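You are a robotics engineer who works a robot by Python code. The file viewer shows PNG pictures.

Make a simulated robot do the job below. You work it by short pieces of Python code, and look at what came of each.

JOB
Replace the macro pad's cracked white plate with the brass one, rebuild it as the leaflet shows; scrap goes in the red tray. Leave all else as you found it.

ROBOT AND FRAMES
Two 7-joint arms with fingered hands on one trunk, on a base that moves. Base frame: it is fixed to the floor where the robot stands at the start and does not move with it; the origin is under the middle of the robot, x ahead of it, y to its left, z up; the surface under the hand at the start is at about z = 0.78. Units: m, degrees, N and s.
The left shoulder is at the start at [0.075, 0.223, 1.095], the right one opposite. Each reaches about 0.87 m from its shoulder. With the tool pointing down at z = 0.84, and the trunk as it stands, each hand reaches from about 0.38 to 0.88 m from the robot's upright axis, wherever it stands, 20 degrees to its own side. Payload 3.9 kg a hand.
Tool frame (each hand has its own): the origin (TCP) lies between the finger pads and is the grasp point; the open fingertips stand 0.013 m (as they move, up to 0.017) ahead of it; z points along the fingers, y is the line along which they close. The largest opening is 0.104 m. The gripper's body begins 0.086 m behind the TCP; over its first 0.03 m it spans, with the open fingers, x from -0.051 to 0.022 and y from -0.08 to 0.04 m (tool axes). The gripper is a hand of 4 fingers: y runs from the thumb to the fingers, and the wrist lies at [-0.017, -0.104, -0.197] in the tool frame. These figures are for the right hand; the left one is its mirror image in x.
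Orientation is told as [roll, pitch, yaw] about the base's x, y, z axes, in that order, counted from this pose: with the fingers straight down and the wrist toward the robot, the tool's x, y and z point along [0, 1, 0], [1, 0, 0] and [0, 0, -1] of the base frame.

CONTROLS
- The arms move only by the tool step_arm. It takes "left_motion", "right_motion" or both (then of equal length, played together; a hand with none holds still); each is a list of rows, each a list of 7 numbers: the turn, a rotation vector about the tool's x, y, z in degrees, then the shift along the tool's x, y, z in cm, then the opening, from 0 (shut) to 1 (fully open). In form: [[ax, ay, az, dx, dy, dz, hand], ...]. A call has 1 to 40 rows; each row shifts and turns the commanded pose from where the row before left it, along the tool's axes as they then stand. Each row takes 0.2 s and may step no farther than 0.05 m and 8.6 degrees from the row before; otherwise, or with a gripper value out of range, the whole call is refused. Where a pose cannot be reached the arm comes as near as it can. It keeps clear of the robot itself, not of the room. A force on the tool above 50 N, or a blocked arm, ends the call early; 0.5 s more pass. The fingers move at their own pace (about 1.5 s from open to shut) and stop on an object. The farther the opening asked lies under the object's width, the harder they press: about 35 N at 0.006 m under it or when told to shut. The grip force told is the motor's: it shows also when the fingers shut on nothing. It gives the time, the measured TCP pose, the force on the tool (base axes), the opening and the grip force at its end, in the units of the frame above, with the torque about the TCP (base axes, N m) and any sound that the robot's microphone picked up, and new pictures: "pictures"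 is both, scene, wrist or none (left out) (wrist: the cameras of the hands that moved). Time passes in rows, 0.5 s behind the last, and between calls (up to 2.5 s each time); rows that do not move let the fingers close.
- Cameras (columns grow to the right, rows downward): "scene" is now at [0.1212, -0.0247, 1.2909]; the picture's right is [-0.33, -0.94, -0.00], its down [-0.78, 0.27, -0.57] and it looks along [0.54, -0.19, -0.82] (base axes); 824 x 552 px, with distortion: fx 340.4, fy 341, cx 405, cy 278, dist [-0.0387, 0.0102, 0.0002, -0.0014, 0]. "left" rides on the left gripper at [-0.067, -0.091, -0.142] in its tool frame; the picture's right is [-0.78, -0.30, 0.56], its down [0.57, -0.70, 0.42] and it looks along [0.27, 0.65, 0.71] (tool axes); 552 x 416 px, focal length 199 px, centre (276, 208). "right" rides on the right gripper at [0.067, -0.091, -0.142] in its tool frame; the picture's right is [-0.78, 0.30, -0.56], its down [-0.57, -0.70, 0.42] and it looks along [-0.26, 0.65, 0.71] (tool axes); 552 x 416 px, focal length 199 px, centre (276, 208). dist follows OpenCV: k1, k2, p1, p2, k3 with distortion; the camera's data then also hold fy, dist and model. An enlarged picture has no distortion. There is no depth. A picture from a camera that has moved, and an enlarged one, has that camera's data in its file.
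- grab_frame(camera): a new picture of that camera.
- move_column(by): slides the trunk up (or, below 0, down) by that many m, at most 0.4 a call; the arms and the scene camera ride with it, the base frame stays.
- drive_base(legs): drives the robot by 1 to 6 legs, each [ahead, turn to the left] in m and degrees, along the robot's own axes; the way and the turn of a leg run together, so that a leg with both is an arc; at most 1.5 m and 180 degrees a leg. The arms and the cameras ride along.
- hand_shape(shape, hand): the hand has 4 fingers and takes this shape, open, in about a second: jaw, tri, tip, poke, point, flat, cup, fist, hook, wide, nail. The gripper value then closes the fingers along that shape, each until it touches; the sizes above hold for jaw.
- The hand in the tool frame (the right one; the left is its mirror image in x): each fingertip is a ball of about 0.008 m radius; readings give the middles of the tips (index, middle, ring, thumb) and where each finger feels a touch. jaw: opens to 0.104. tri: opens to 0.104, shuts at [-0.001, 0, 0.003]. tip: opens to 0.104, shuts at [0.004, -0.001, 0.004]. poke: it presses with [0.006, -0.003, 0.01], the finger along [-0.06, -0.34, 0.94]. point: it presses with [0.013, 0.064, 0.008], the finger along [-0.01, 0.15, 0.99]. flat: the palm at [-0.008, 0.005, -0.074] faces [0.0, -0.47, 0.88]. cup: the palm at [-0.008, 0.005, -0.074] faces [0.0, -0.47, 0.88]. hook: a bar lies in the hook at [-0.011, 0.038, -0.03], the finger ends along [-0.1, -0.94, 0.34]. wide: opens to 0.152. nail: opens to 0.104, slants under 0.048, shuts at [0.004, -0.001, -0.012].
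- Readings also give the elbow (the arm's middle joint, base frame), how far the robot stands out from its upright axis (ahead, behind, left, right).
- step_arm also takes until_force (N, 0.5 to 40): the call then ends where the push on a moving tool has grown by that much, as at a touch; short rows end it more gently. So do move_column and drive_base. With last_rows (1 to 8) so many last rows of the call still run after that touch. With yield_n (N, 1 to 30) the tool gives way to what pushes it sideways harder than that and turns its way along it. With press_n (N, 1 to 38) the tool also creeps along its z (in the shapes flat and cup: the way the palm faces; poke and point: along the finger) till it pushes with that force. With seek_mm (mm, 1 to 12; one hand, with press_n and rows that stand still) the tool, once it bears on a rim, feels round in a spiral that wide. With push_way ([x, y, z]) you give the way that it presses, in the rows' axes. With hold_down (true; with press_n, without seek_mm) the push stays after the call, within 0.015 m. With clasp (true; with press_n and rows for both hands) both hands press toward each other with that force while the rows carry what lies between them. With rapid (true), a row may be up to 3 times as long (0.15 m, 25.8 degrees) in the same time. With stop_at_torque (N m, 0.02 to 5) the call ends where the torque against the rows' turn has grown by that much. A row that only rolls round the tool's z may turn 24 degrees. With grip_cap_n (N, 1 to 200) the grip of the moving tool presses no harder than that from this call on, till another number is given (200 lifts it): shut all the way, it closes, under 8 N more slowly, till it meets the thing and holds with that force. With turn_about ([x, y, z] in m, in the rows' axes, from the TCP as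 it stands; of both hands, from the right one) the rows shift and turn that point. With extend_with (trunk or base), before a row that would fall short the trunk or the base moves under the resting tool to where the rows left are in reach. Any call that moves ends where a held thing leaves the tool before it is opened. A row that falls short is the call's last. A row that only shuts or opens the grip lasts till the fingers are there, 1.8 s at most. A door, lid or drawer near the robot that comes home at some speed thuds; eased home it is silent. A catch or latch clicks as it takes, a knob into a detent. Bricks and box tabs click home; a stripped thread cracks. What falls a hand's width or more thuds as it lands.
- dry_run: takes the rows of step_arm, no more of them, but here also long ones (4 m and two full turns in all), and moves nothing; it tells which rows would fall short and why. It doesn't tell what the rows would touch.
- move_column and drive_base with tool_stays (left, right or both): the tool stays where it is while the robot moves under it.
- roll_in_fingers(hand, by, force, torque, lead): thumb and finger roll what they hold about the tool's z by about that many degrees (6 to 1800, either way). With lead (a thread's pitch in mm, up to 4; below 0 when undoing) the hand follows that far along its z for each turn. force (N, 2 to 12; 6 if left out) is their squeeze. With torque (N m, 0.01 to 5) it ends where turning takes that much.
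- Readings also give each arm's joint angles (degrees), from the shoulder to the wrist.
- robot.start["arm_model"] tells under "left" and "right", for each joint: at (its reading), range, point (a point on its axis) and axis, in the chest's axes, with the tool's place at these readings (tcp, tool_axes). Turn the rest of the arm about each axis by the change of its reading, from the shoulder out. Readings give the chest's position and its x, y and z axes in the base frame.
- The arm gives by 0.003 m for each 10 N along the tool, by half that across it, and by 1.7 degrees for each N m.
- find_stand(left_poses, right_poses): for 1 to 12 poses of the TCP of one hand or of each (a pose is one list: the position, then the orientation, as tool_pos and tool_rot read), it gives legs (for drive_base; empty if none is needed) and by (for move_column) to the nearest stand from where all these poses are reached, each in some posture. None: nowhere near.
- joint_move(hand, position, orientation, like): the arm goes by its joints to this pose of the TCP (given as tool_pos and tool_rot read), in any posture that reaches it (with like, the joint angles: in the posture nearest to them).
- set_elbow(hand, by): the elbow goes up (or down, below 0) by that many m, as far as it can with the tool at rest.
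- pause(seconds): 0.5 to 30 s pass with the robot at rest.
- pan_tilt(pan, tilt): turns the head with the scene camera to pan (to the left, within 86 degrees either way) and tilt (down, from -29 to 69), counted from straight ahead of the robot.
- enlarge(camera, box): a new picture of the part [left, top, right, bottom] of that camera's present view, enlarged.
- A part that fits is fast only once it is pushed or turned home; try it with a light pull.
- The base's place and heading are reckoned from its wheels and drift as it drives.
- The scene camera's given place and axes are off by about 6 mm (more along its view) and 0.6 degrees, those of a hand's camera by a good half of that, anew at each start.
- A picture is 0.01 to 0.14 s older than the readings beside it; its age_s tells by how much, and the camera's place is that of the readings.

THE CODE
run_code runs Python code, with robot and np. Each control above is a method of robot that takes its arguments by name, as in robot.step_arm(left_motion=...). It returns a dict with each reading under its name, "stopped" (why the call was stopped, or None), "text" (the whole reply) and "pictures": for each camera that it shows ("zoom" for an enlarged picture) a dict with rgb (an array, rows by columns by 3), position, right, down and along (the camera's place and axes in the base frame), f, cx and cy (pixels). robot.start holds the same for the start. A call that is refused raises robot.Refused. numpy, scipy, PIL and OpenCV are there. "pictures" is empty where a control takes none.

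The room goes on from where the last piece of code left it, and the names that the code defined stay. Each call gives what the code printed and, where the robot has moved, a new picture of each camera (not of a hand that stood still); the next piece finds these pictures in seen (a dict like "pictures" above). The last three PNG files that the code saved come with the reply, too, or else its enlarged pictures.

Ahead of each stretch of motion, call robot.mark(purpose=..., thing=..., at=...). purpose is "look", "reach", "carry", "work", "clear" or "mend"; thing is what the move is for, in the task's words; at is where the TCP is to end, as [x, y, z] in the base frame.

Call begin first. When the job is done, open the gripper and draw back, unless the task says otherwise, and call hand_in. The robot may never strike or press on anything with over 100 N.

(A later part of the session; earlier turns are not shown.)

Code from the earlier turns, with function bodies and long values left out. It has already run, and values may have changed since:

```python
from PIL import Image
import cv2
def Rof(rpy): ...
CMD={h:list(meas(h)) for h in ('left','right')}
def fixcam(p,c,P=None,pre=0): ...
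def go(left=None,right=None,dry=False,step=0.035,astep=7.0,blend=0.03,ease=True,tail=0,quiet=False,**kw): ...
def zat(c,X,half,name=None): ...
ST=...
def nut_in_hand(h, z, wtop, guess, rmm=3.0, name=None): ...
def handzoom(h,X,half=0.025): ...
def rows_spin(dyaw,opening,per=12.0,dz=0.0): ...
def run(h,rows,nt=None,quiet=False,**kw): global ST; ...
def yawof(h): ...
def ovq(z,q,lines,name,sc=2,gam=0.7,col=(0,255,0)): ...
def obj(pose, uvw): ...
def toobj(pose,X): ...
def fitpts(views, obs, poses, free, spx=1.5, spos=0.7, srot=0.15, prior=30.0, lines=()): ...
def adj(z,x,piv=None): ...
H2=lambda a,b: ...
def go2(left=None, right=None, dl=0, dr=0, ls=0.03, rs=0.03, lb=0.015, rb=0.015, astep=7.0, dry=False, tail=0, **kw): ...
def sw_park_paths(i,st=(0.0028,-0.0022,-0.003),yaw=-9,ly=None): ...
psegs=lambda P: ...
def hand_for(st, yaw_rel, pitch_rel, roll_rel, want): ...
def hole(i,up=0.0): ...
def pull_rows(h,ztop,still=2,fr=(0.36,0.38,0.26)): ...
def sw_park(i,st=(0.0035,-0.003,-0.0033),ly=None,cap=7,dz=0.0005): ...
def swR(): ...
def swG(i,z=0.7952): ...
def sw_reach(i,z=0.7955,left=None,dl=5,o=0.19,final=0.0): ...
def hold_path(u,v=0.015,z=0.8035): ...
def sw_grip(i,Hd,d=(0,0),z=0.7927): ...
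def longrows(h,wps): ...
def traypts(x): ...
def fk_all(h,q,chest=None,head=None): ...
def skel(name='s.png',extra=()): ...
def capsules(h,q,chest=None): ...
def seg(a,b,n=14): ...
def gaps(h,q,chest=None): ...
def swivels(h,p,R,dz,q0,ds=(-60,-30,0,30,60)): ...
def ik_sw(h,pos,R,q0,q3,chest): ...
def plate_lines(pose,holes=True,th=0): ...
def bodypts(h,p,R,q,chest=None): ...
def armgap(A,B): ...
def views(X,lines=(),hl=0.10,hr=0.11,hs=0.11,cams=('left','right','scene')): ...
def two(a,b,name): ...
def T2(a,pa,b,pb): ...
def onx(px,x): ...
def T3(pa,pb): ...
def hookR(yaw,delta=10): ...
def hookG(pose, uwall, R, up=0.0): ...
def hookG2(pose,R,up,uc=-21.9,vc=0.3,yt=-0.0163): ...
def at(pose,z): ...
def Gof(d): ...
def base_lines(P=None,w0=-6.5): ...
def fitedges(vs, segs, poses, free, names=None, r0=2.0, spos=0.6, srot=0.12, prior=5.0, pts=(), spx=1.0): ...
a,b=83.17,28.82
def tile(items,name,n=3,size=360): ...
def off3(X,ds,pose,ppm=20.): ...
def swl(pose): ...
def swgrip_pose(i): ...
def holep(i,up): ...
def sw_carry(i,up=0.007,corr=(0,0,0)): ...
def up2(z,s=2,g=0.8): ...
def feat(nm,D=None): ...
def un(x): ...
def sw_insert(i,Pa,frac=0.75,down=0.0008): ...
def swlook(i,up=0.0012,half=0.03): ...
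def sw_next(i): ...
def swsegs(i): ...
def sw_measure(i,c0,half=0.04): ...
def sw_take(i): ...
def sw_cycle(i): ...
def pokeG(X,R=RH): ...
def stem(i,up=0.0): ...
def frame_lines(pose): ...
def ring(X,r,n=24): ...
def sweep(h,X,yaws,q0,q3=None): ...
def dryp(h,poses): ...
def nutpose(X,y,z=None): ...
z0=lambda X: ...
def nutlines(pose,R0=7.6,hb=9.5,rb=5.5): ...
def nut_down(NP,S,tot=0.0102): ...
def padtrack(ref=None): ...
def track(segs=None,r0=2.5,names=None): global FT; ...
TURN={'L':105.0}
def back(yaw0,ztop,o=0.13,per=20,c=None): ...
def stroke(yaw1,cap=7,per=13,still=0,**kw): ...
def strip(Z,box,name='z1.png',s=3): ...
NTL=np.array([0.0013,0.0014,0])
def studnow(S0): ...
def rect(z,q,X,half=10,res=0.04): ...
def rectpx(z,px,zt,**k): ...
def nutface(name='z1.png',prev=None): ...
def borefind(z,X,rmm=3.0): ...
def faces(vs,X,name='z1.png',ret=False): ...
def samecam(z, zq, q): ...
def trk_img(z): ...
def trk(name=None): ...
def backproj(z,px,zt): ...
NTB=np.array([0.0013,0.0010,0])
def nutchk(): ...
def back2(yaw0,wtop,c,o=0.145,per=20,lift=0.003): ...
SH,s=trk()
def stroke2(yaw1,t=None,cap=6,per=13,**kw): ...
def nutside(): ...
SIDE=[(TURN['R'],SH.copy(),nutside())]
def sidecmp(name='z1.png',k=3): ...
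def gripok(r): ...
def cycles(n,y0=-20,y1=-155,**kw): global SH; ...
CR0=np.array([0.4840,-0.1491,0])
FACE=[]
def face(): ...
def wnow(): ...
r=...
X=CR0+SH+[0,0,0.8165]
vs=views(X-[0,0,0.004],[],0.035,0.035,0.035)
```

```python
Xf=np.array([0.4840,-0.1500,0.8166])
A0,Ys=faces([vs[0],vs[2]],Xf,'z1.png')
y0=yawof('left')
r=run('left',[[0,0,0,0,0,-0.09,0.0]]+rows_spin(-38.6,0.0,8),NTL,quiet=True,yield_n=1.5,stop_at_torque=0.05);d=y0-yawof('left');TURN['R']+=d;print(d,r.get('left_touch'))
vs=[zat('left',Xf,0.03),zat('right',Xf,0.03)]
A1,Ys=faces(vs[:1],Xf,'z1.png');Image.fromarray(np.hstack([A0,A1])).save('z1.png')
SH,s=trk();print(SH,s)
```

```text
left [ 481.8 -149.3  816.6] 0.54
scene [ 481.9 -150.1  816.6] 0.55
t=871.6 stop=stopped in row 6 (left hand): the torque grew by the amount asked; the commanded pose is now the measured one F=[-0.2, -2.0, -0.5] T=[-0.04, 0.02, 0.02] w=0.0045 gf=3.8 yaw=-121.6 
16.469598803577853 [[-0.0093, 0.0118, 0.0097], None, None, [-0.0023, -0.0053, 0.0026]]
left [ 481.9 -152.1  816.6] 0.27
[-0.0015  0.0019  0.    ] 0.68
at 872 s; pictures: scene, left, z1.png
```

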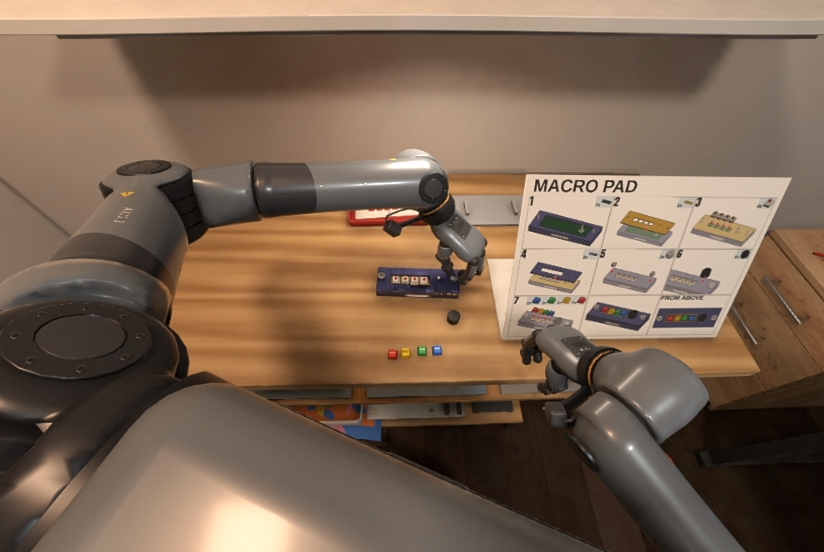

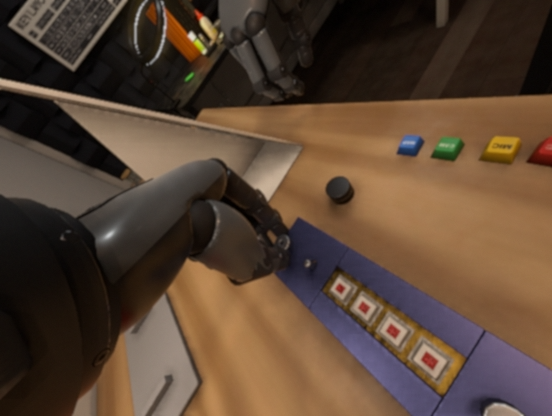

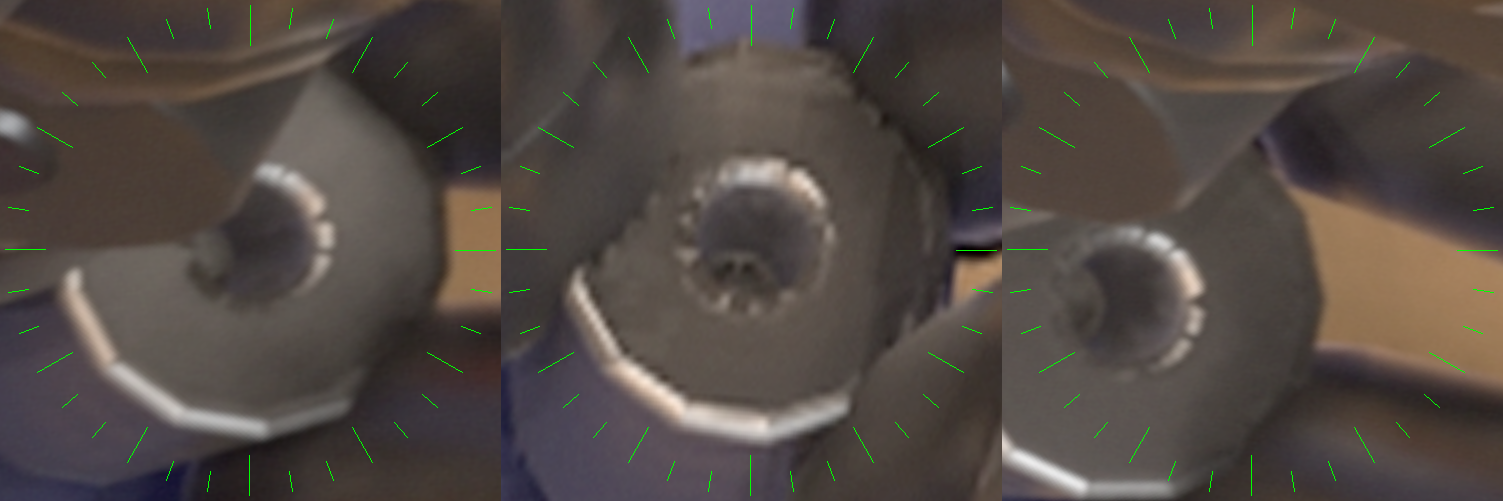

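```python
robot.mark(purpose='mend',thing='second thumb nut',at=[0.479,-0.147,0.826])
p,R=CMD['left'];Cg=np.array([0.4803,-0.1473,0.8165])
G,R_=nutpose(Cg,-70,0.8275)
r=run('left',[[0,0,0,0,0,0,0.15]],quiet=True)
p,R=CMD['left']
r=go(left=[(np.r_[(Cg-R@NTL)[:2],p[2]+0.009],R,0.15),(G,R_,0.15)],step=0.006,astep=8,blend=0.004)
vs=views(Cg-[0,0,0.004],[],0.05,0.05,0.05)
```

```text
t=873.1 stop=None F=[-0.32, -0.29, 0.0] T=[0.0, 0.02, 0.0] w=0.0154 gf=0.1 yaw=-121.7 
t=875.6 stopped=None
 left: pos [0.4786, -0.1472, 0.8278] rot [0.0, -0.1, -70.1] F [0.2, 0.2, -1.0] T [0.0, 0.02, 0.03] w 0.0154 gf 0.1 tips [-0.0079, 0.0161, 0.0041] [-0.0003, -0.0153, 0.003]
  left cmd-aim [-0.2  0.  -0. ] cam-cmd [ 1.2 -1.4  0.9] read-cmd [ 0.2 -0.8  0.3] rot cam-cmd [-0.15 -0.17  0.03]
at 876 s; pictures: scene, left, z1.png, z2.png, z3.png
```

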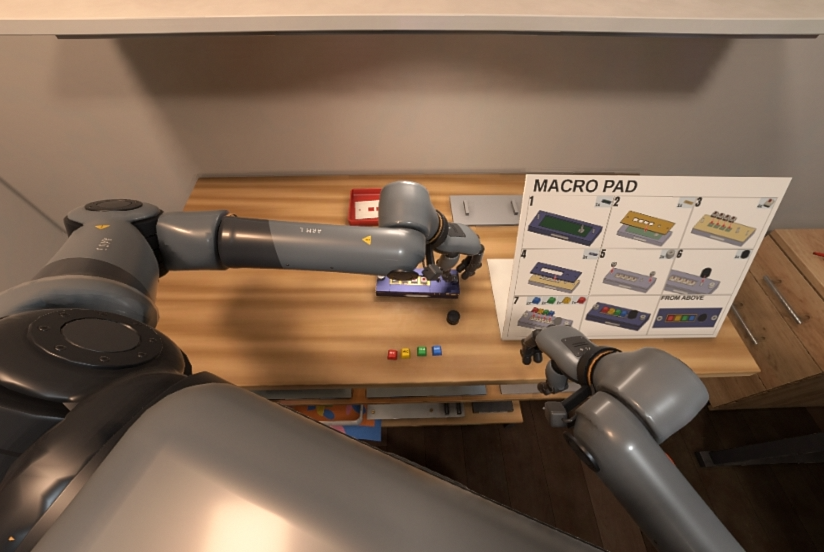

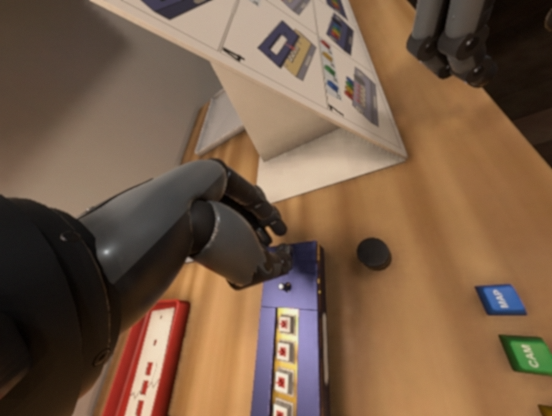

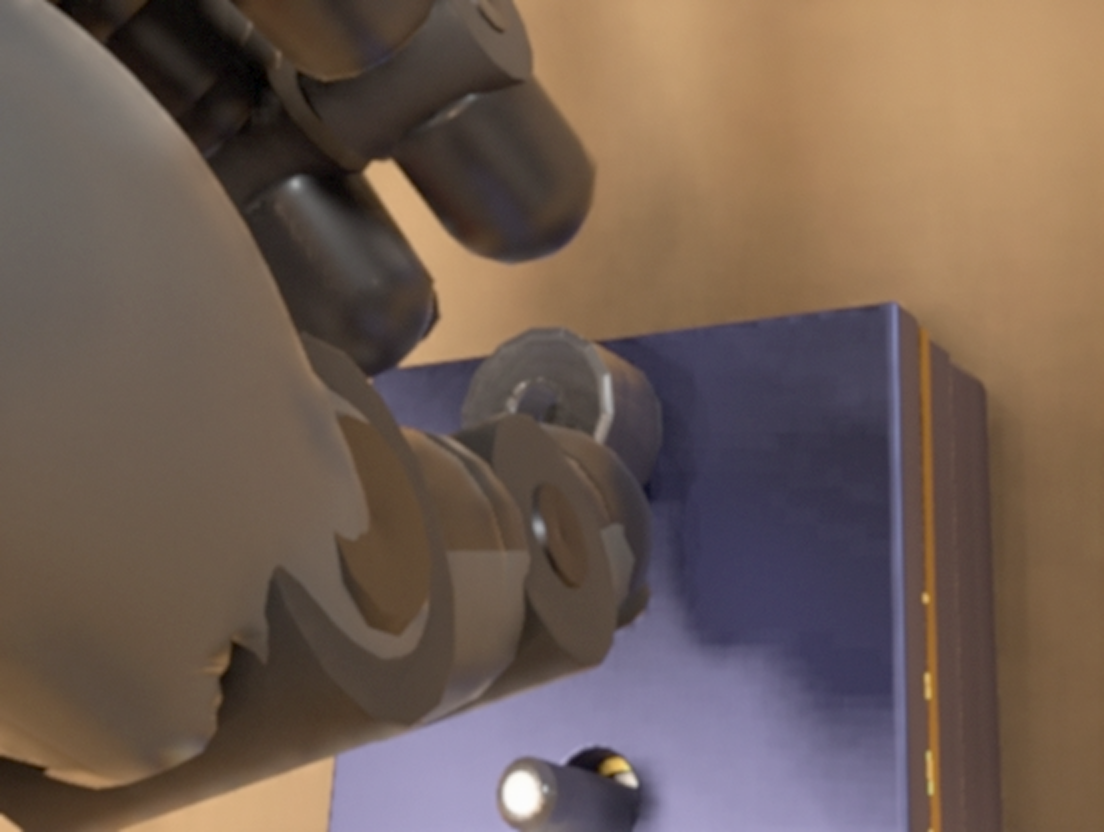

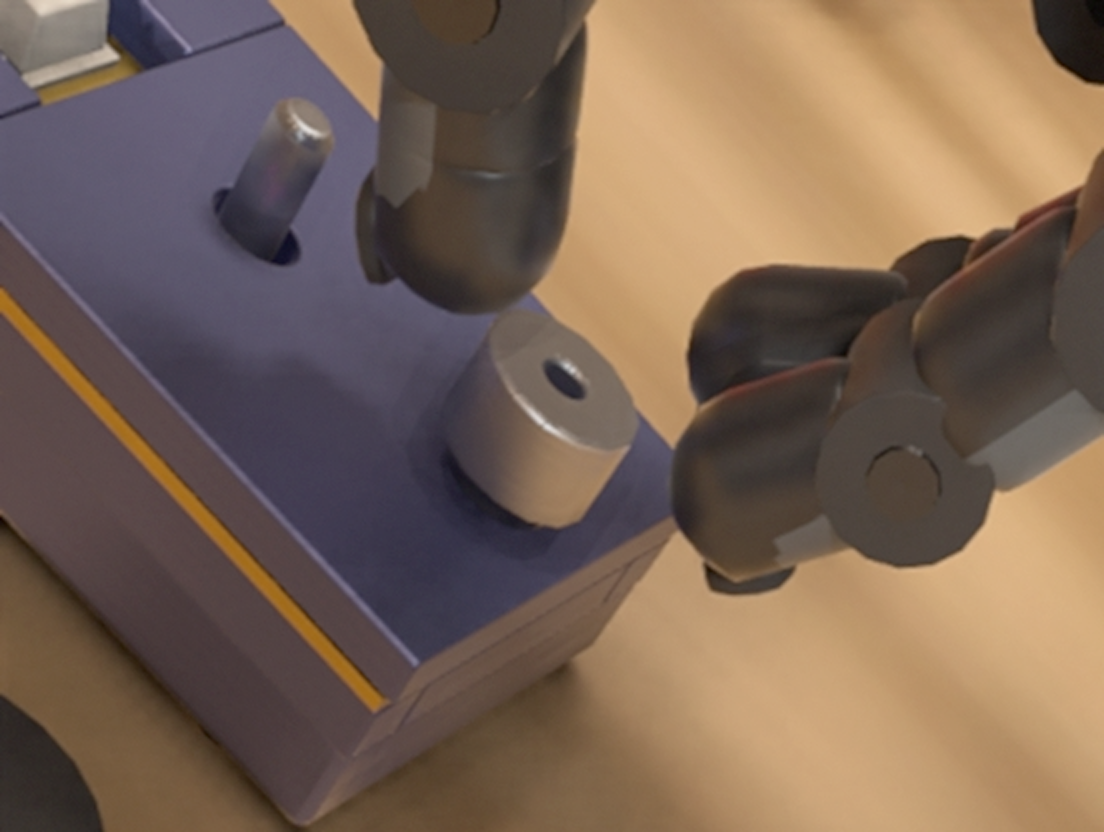

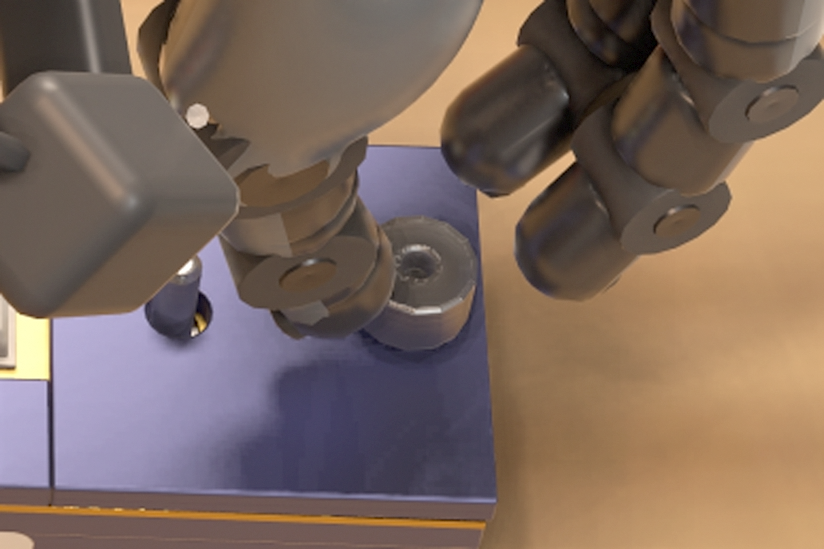

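```python
obs=[(0,'n',(0,0,0),H2(535,404)),(1,'n',(0,0,0),H2(566,378)),(2,'n',(0,0,0),(418,263)),(0,'f',(a,-b,0),H2(893,304)),(1,'f',(a,-b,0),H2(416,663)),(2,'f',(a,-b,0),(495,499)),(1,'f',(24.2,b,0),H2(284,24)),(2,'f',(24.2,-b,0),(50,488)),(0,'sh',(0,0,0),H2(521,792)),(1,'sh',(0,0,0),H2(306,118))]
Ps,qs=fitpts(vs,obs,{'f':[0.488,-0.075,0.8042,-5.5,0,0],'n':list(Cg)+[0,0,0],'sh':[0.484,-0.116,0.8152,0,0,0]},{'f':[0,1,3],'n':[0,1,2],'sh':[0,1,2]},spos=1.0)
for n in ('n','sh'): print(n,toobj(Ps['f'],Ps[n][:3]).round(2))
FT=list(Ps['f']);NRc=np.array(Ps['n'][:3])
A0,Ys=faces([vs[1],vs[2]],NRc,'z1.png')
zr=zat('right',NRc-[0,0,0.006],0.022);ovq(zr,samecam(zr,vs[1],qs[1]),nutlines(Ps['n'])+frame_lines(FT),'z2.png',gam=0.5)
```

```text
f [487.01 -74.2  804.2   -5.83   0.     0.  ] sd [0.75, 0.61, 0.24]
n [ 479.31 -146.75  817.31    0.      0.      0.  ] sd [0.87, 0.62, 0.51]
sh [ 483.11 -115.11  815.22    0.      0.      0.  ] sd [0.98, 0.61, 0.58]
 rms px 0.72 bad [] lines []
 cams [[0.11, -0.36, 0.3, -0.02, 0.01, 0.03], [-0.17, -0.02, 0.65, 0.02, -0.05, 0.04], [0.06, 0.38, 0.2, 0.02, -0.0, -0.06]]
n [[72.96 -0.28 13.11]]
sh [[41.09  0.28 11.02]]
right [ 477.4 -147.1  817.3] 0.91
scene [ 478.6 -146.9  817.3] 0.56
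at 876 s; pictures: z1.png, z2.png
```

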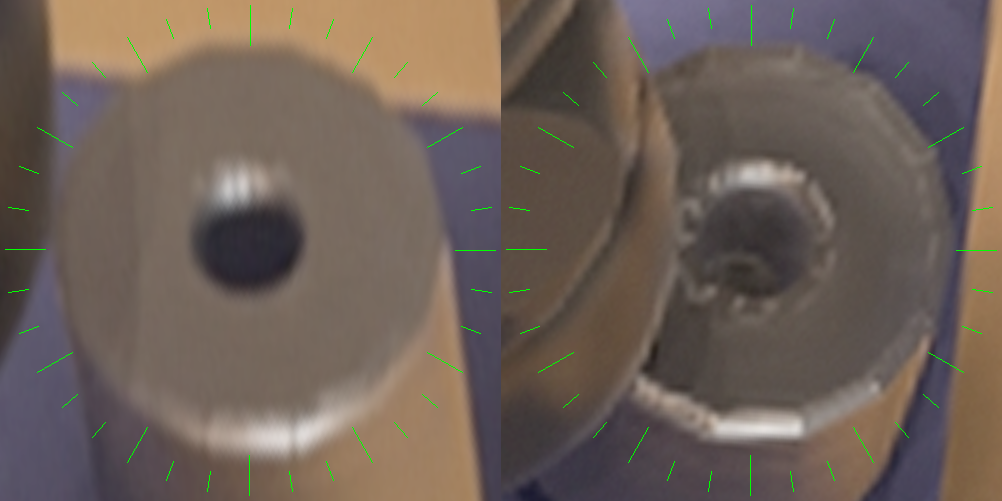

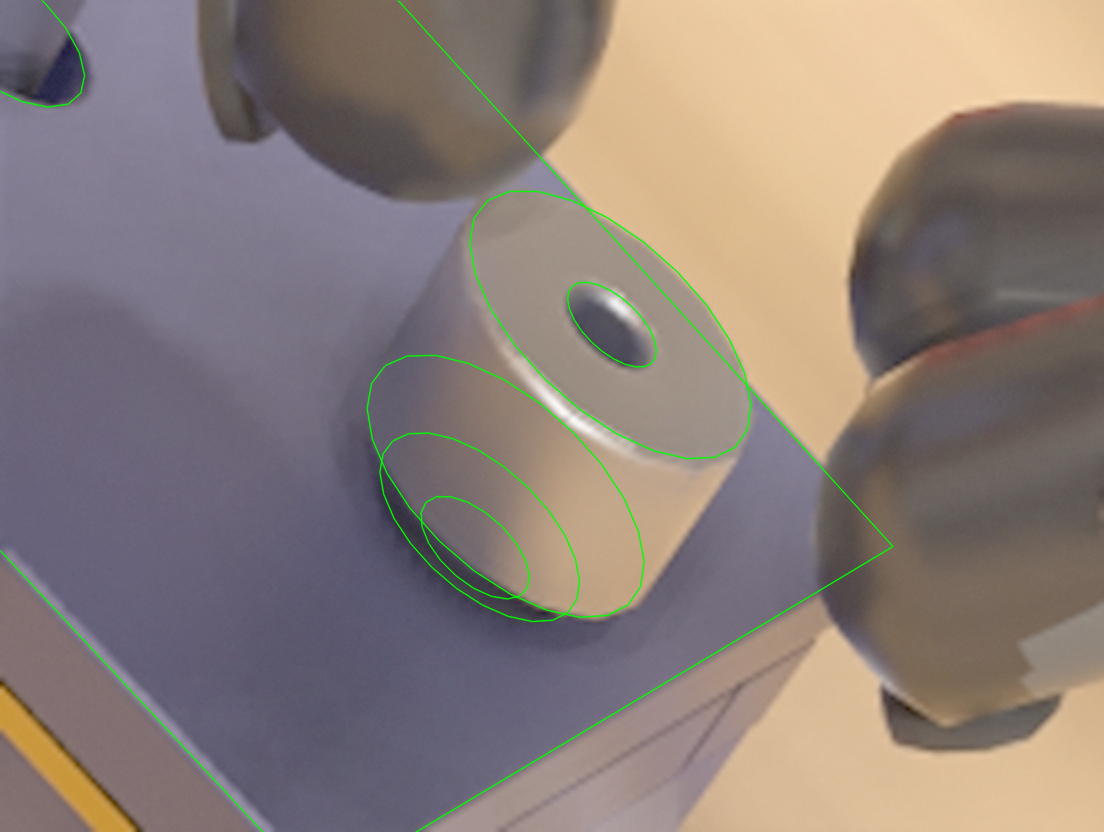

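```python
CR0=np.array([0.4786,-0.1466,0]);SH=np.zeros(3);XT=obj(FT,np.array([33,0,0])/1000)[0];TG,TI=trk_img(zat('right',XT,0.05))
def wnow(): return max(12.2,12.95-0.7*(TURN['R']-1423)/360)
robot.mark(purpose='work',thing='second thumb nut',at=[0.478,-0.147,0.8184])
R8=Rof([0,0,-8]);G=CR0-R8@NTB;G[2]=0.8042+wnow()/1000+0.0013
R30=Rof([0,0,-25]);G30=CR0-R30@NTB;G30[2]=G[2]+0.005
r=go(left=[(G30,R30,0.145),(G,R8,0.145)],step=0.006,astep=8.4,blend=0.003)
FACE=[];face()
for i in range(2):
    r=cycles(1,y0=-8,y1=-98,cap=6,per=11,yield_n=1.5,press_n=1.0,stop_at_torque=0.05)
    if yawof('left')<-25: break
    face()
```

```text
t=877.6 stopped=None
 left: pos [0.4783, -0.1473, 0.8178] rot [-0.2, 0.1, -8.0] F [0.5, 0.5, -0.3] T [-0.01, 0.0, 0.01] w 0.0154 gf 0.0 tips [-0.0079, 0.0161, 0.0041] [-0.0003, -0.0153, 0.003]
  left cmd-aim [-0.1 -0.2  0. ] cam-cmd [-0.6  0.7 -1.2] read-cmd [ 1.   0.6 -0.7] rot cam-cmd [-0.06  0.23  0.07]
   nut in hand [1.4 2.3 0.8] vs cmd [1.9 2.5 1.3] at [ 480.1 -146.4  817.1] 0.62
t=881.5 stop=None F=[0.4, 2.7, -0.3] T=[0.0, 0.0, 0.03] w=0.0049 gf=5.9 yaw=-97.7 
   turned 90.0 [[-0.0043, 0.006, 0.0035], [0.0078, 0.0053, 0.0061], None, [-0.001, -0.0055, 0.0015]]
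   pad [-0.6 -0.6  0. ] 0.84 turn 1513
t=883.4 stop=None F=[0.0, -0.3, 0.1] T=[0.03, 0.01, -0.01] w=0.0151 gf=0.1 yaw=-8.0 
   None
   nut in hand [2.8 2.8 1.3] vs cmd [2.9 2.9 1.1] at [ 480.  -145.9  817. ] 0.71
t=886.9 stop=None F=[0.7, 1.5, -0.1] T=[0.01, -0.08, 0.05] w=0.0054 gf=5.5 yaw=-97.9 
   turned 90.0 [[-0.0046, 0.0067, 0.0031], [0.0068, 0.006, 0.0074], None, [0.0011, -0.0044, 0.0022]]
   pad [-0.5 -1.2  0. ] 0.84 turn 1603
at 887 s; pictures: scene, left, z2.png
```

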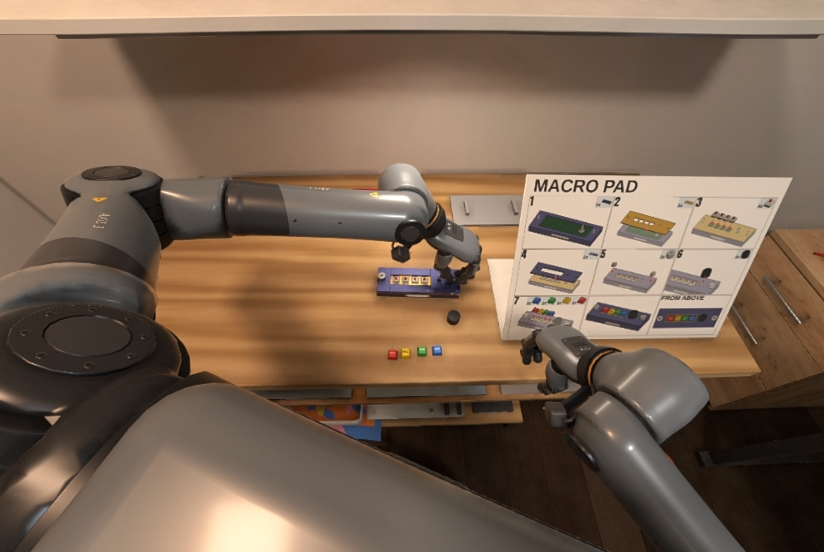

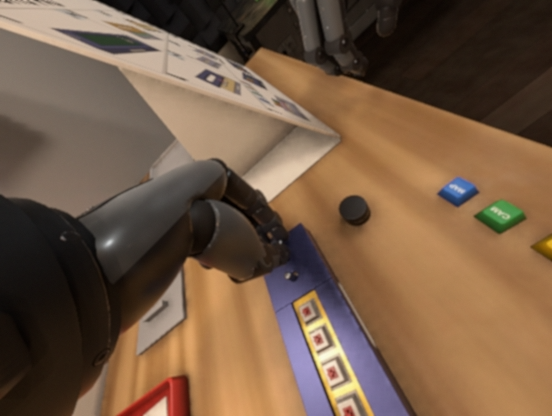

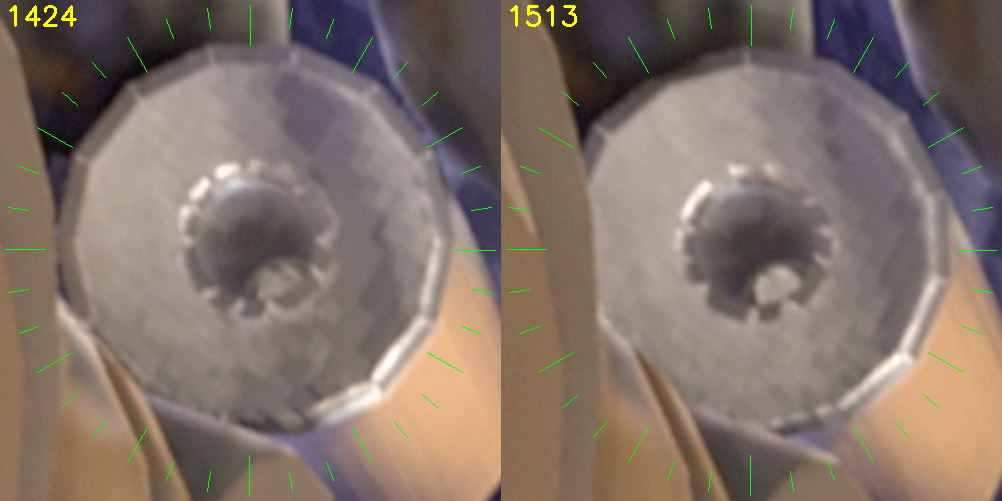

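```python
CR0=np.array([0.4800,-0.1454,0])
r=back2(-8,wnow(),CR0+SH);print('  ',r.get('left_touch'));face();nutchk()
```

```text
t=888.8 stop=None F=[0.2, -0.4, -0.2] T=[0.0, -0.03, -0.01] w=0.0139 gf=0.0 yaw=-7.8 
   None
   nut in hand [0.7 2.  1.5] vs cmd [0.9 2.4 0.9] at [ 481.2 -147.1  816.8] 0.6
at 889 s; pictures: scene, left, z2.png
```

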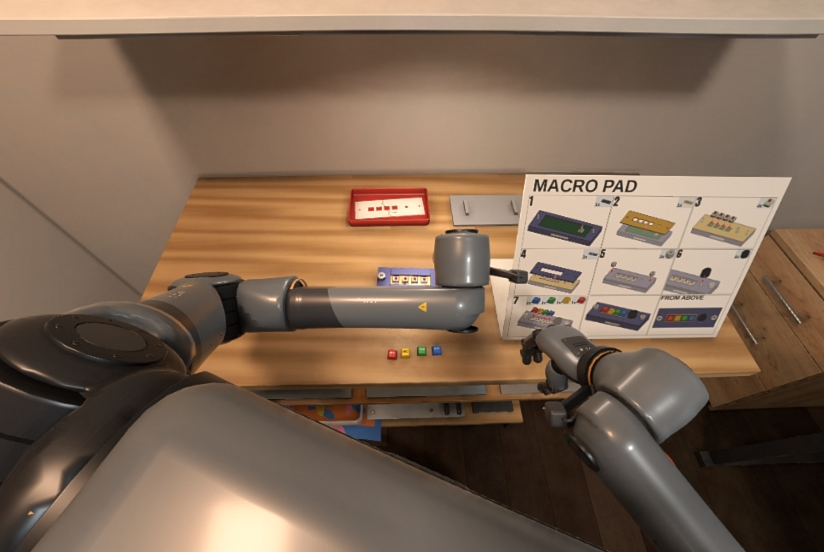

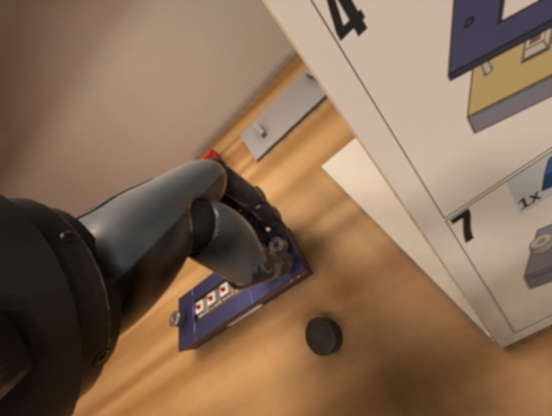

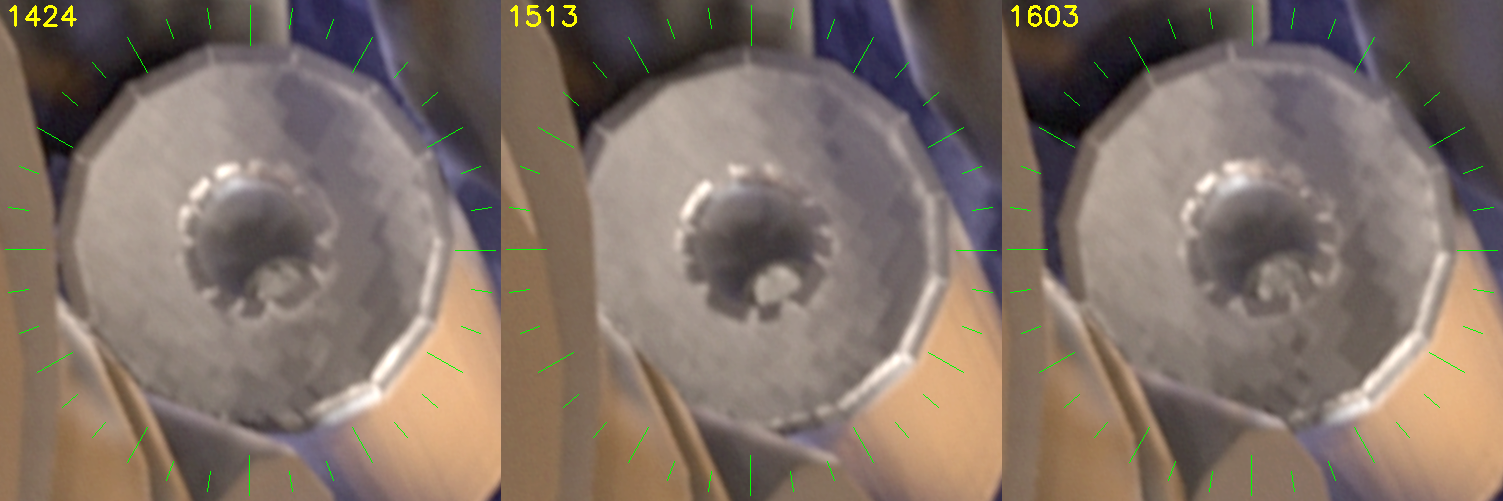

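```python
CR0=np.array([0.4810,-0.1458,0])
t,Y,s=nutchk()
r,d=stroke2(-98,t,cap=6.5,per=9,yield_n=1.5,press_n=1.0,stop_at_torque=0.05);TURN['R']+=d
SH,s=trk();print('   pad',(SH*1000).round(1),s,'turn',round(TURN['R']))
Xf=CR0+SH+[0,0,0.8165]
vs=[zat('left',Xf,0.03),zat('scene',Xf,0.03)]
A1,Ys=faces(vs,Xf,'z1.png');Image.fromarray(np.hstack([FACE[-1],A1])).save('z1.png')
```

```text
nut in hand [0.7 2.  1.5] vs cmd [0.9 2.4 0.9] at [ 481.2 -147.1  816.8] 0.6
t=892.1 stop=None F=[0.8, 0.8, -0.4] T=[0.03, -0.03, 0.03] w=0.0038 gf=4.8 yaw=-98.3 
   turned 90.0 [[-0.0031, 0.0077, 0.0059], [0.0082, 0.0066, 0.0047], None, [0.0009, -0.0045, 0.002]]
   pad [ 0.2 -2.7  0. ] 0.81 turn 1694
left [ 480.2 -148.3  816.5] 0.2
scene [ 479.8 -149.   816.5] 0.32
at 892 s; pictures: scene, left, z1.png
```

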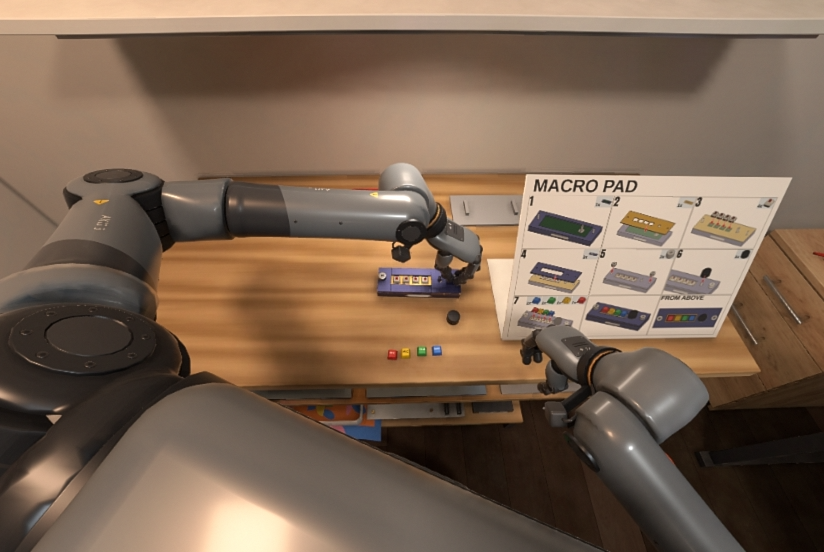

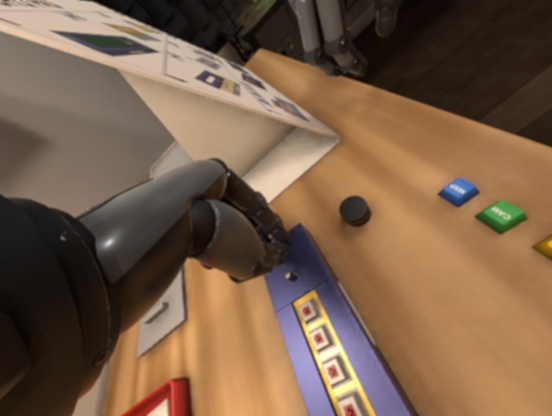

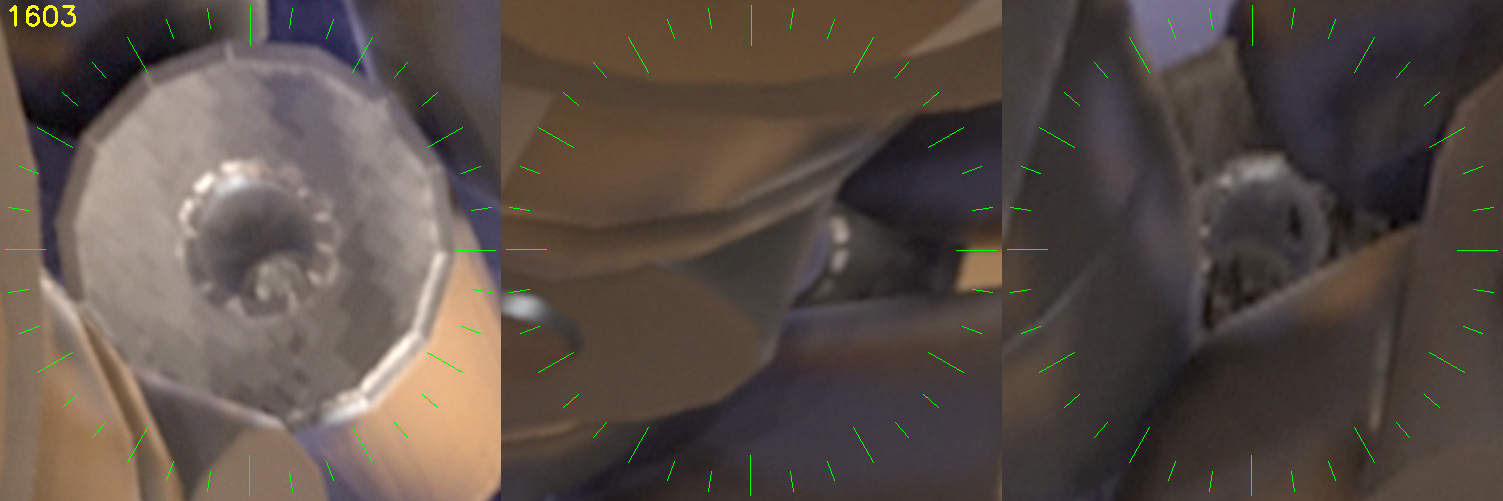

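```python
CR0=np.array([0.4800,-0.1458,0])
r=back2(-50,12.4,CR0+SH);print('  ',r.get('left_touch'));face();nutchk()
Xf=CR0+SH+[0,0,0.8165]
zr=zat('right',Xf-[0,0,0.006],0.03,'z3.png')
```

```text
t=893.6 stop=None F=[0.1, -0.6, 0.7] T=[0.0, -0.01, -0.01] w=0.0139 gf=0.0 yaw=-49.8 
   [[-0.0032, 0.0068, 0.0027], None, None, [0.0021, -0.0059, 0.0026]]
   nut in hand [1.7 1.2 1. ] vs cmd [1.7 1.5 1.1] at [ 481.3 -149.   816.6] 0.45
at 894 s; pictures: scene, left, z2.png, z3.png
```

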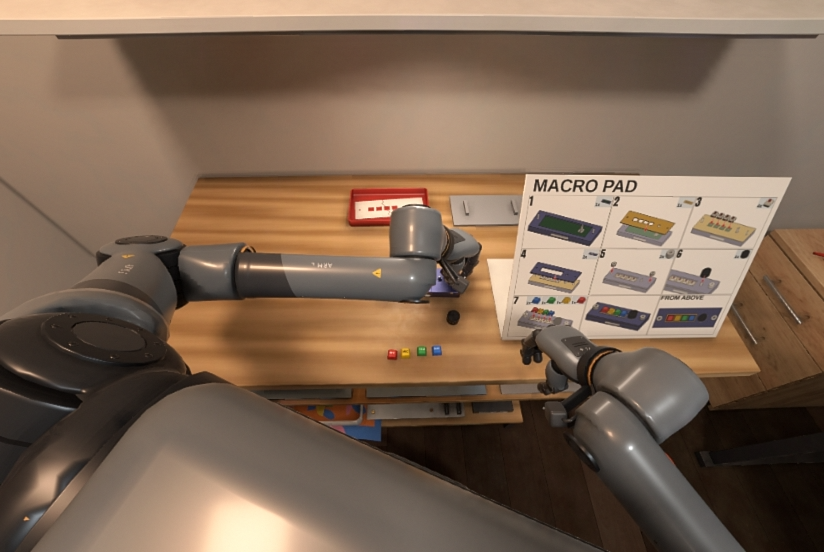

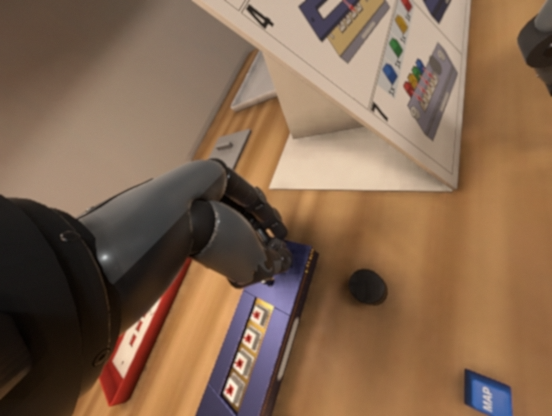

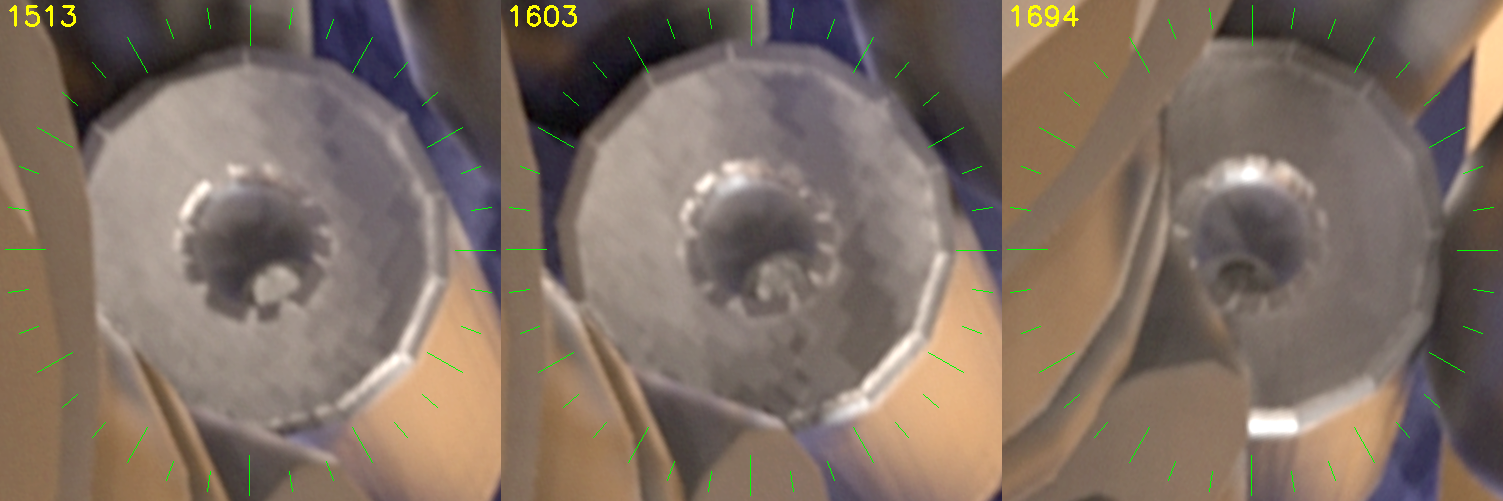

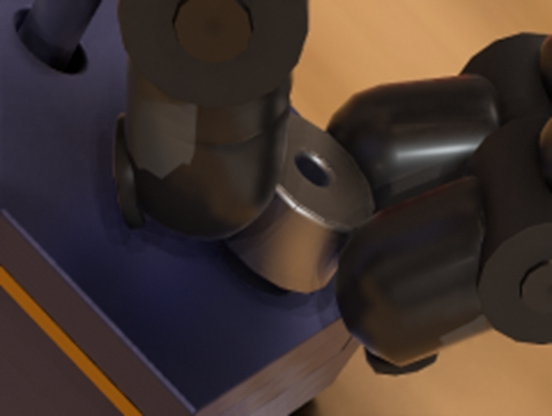

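```python
print(ST['left_fingertips'],ST['left_touch'],ST['left_tool_pos'],CMD['left'][0])
vs=views(Xf-[0,0,0.004],[],0.05,0.05,0.05,cams=('left','right'))
```

```text
[[-0.0081, 0.0113, 0.0039], [0.0109, 0.014, 0.003], [0.0308, -0.0048, -0.0631], [-0.0011, -0.0127, 0.0026]] [[-0.0032, 0.0068, 0.0027], None, None, [0.0021, -0.0059, 0.0026]] [0.4787, -0.1492, 0.8178] [ 0.479  -0.149   0.8177]
at 894 s; pictures: z1.png, z2.png
```

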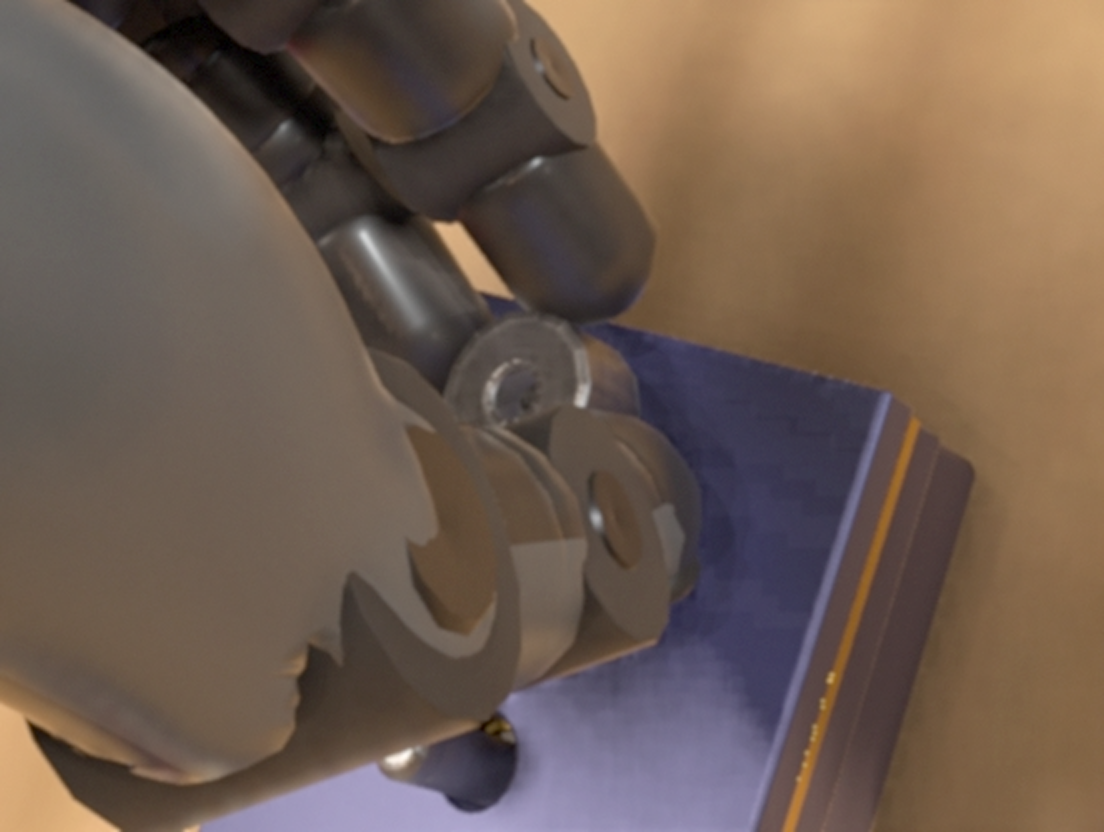

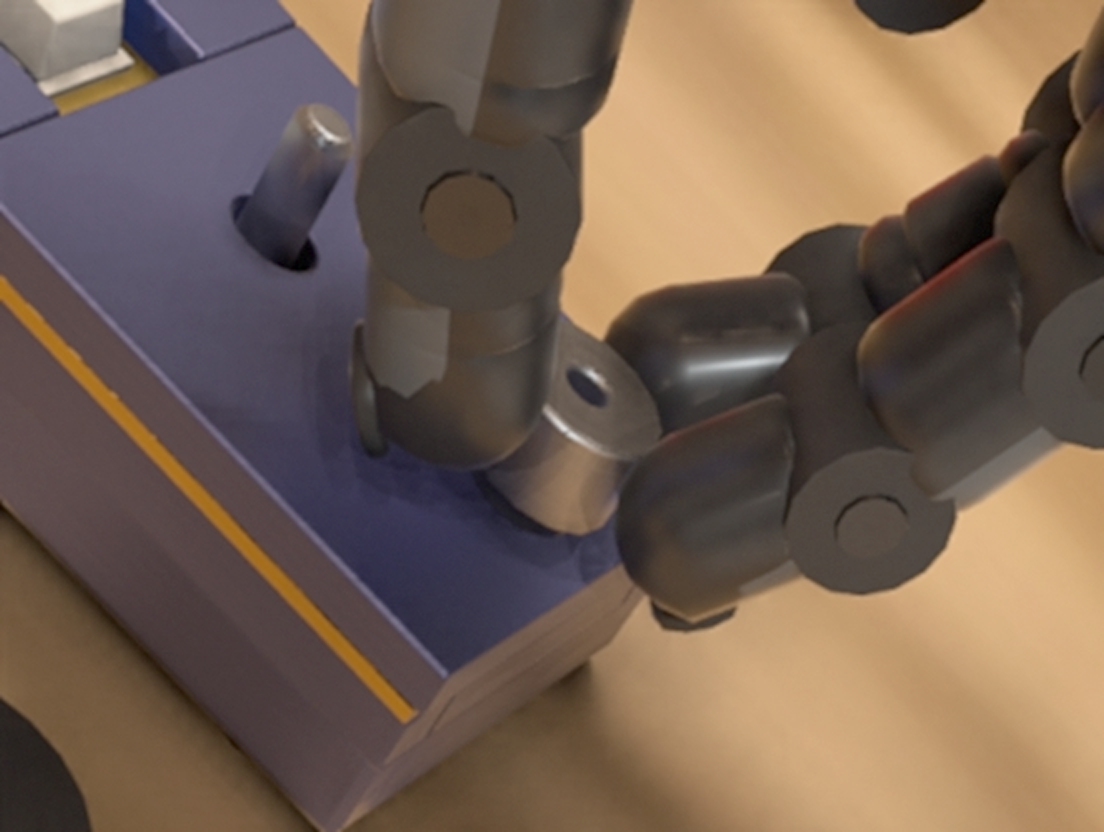

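```python
r,d=stroke2(yawof('left')-38.6,None,cap=6.5,per=7,yield_n=1.5,press_n=1.0,stop_at_torque=0.06);TURN['R']+=d
print(r['left_fingertips'])
r=run('left',[[0,0,0,0,0,0,0.15]]*3,quiet=True);print(r.get('left_touch'),r['left_fingertips'])
SH,s=trk();print('   pad',(SH*1000).round(1),s,'turn',round(TURN['R']))
face();Xf=CR0+SH+[0,0,0.8165]
vs=[zat('scene',Xf,0.03)]
A1,Ys=faces(vs,Xf,'z1.png');Image.fromarray(np.hstack(FACE[-2:]+[A1])).save('z2.png')
```

```text
t=895.7 stop=None F=[-0.1, 0.7, 0.2] T=[-0.02, 0.0, -0.01] w=0.0041 gf=4.5 yaw=-88.4 
   turned 38.6 [[-0.005, 0.0062, 0.004], [0.0073, 0.0074, 0.0067], None, [-0.0008, -0.0045, 0.001]]
[[-0.0071, 0.0086, 0.0044], [0.011, 0.008, 0.0022], [0.03, -0.0045, -0.0613], [-0.0013, -0.0096, 0.002]]
t=897.3 stop=None F=[-0.14, 0.09, -0.19] T=[0.01, 0.02, 0.0] w=0.015 gf=0.1 yaw=-88.4 
None [[-0.0081, 0.0157, 0.0039], [0.0113, 0.0153, 0.0028], [0.0295, -0.0075, -0.0542], [-0.0001, -0.0162, 0.0025]]
   pad [ 1.2 -3.2  0. ] 0.55 turn 1732
scene [ 481.4 -150.1  816.5] 0.57
at 897 s; pictures: scene, left, z1.png, z2.png
```

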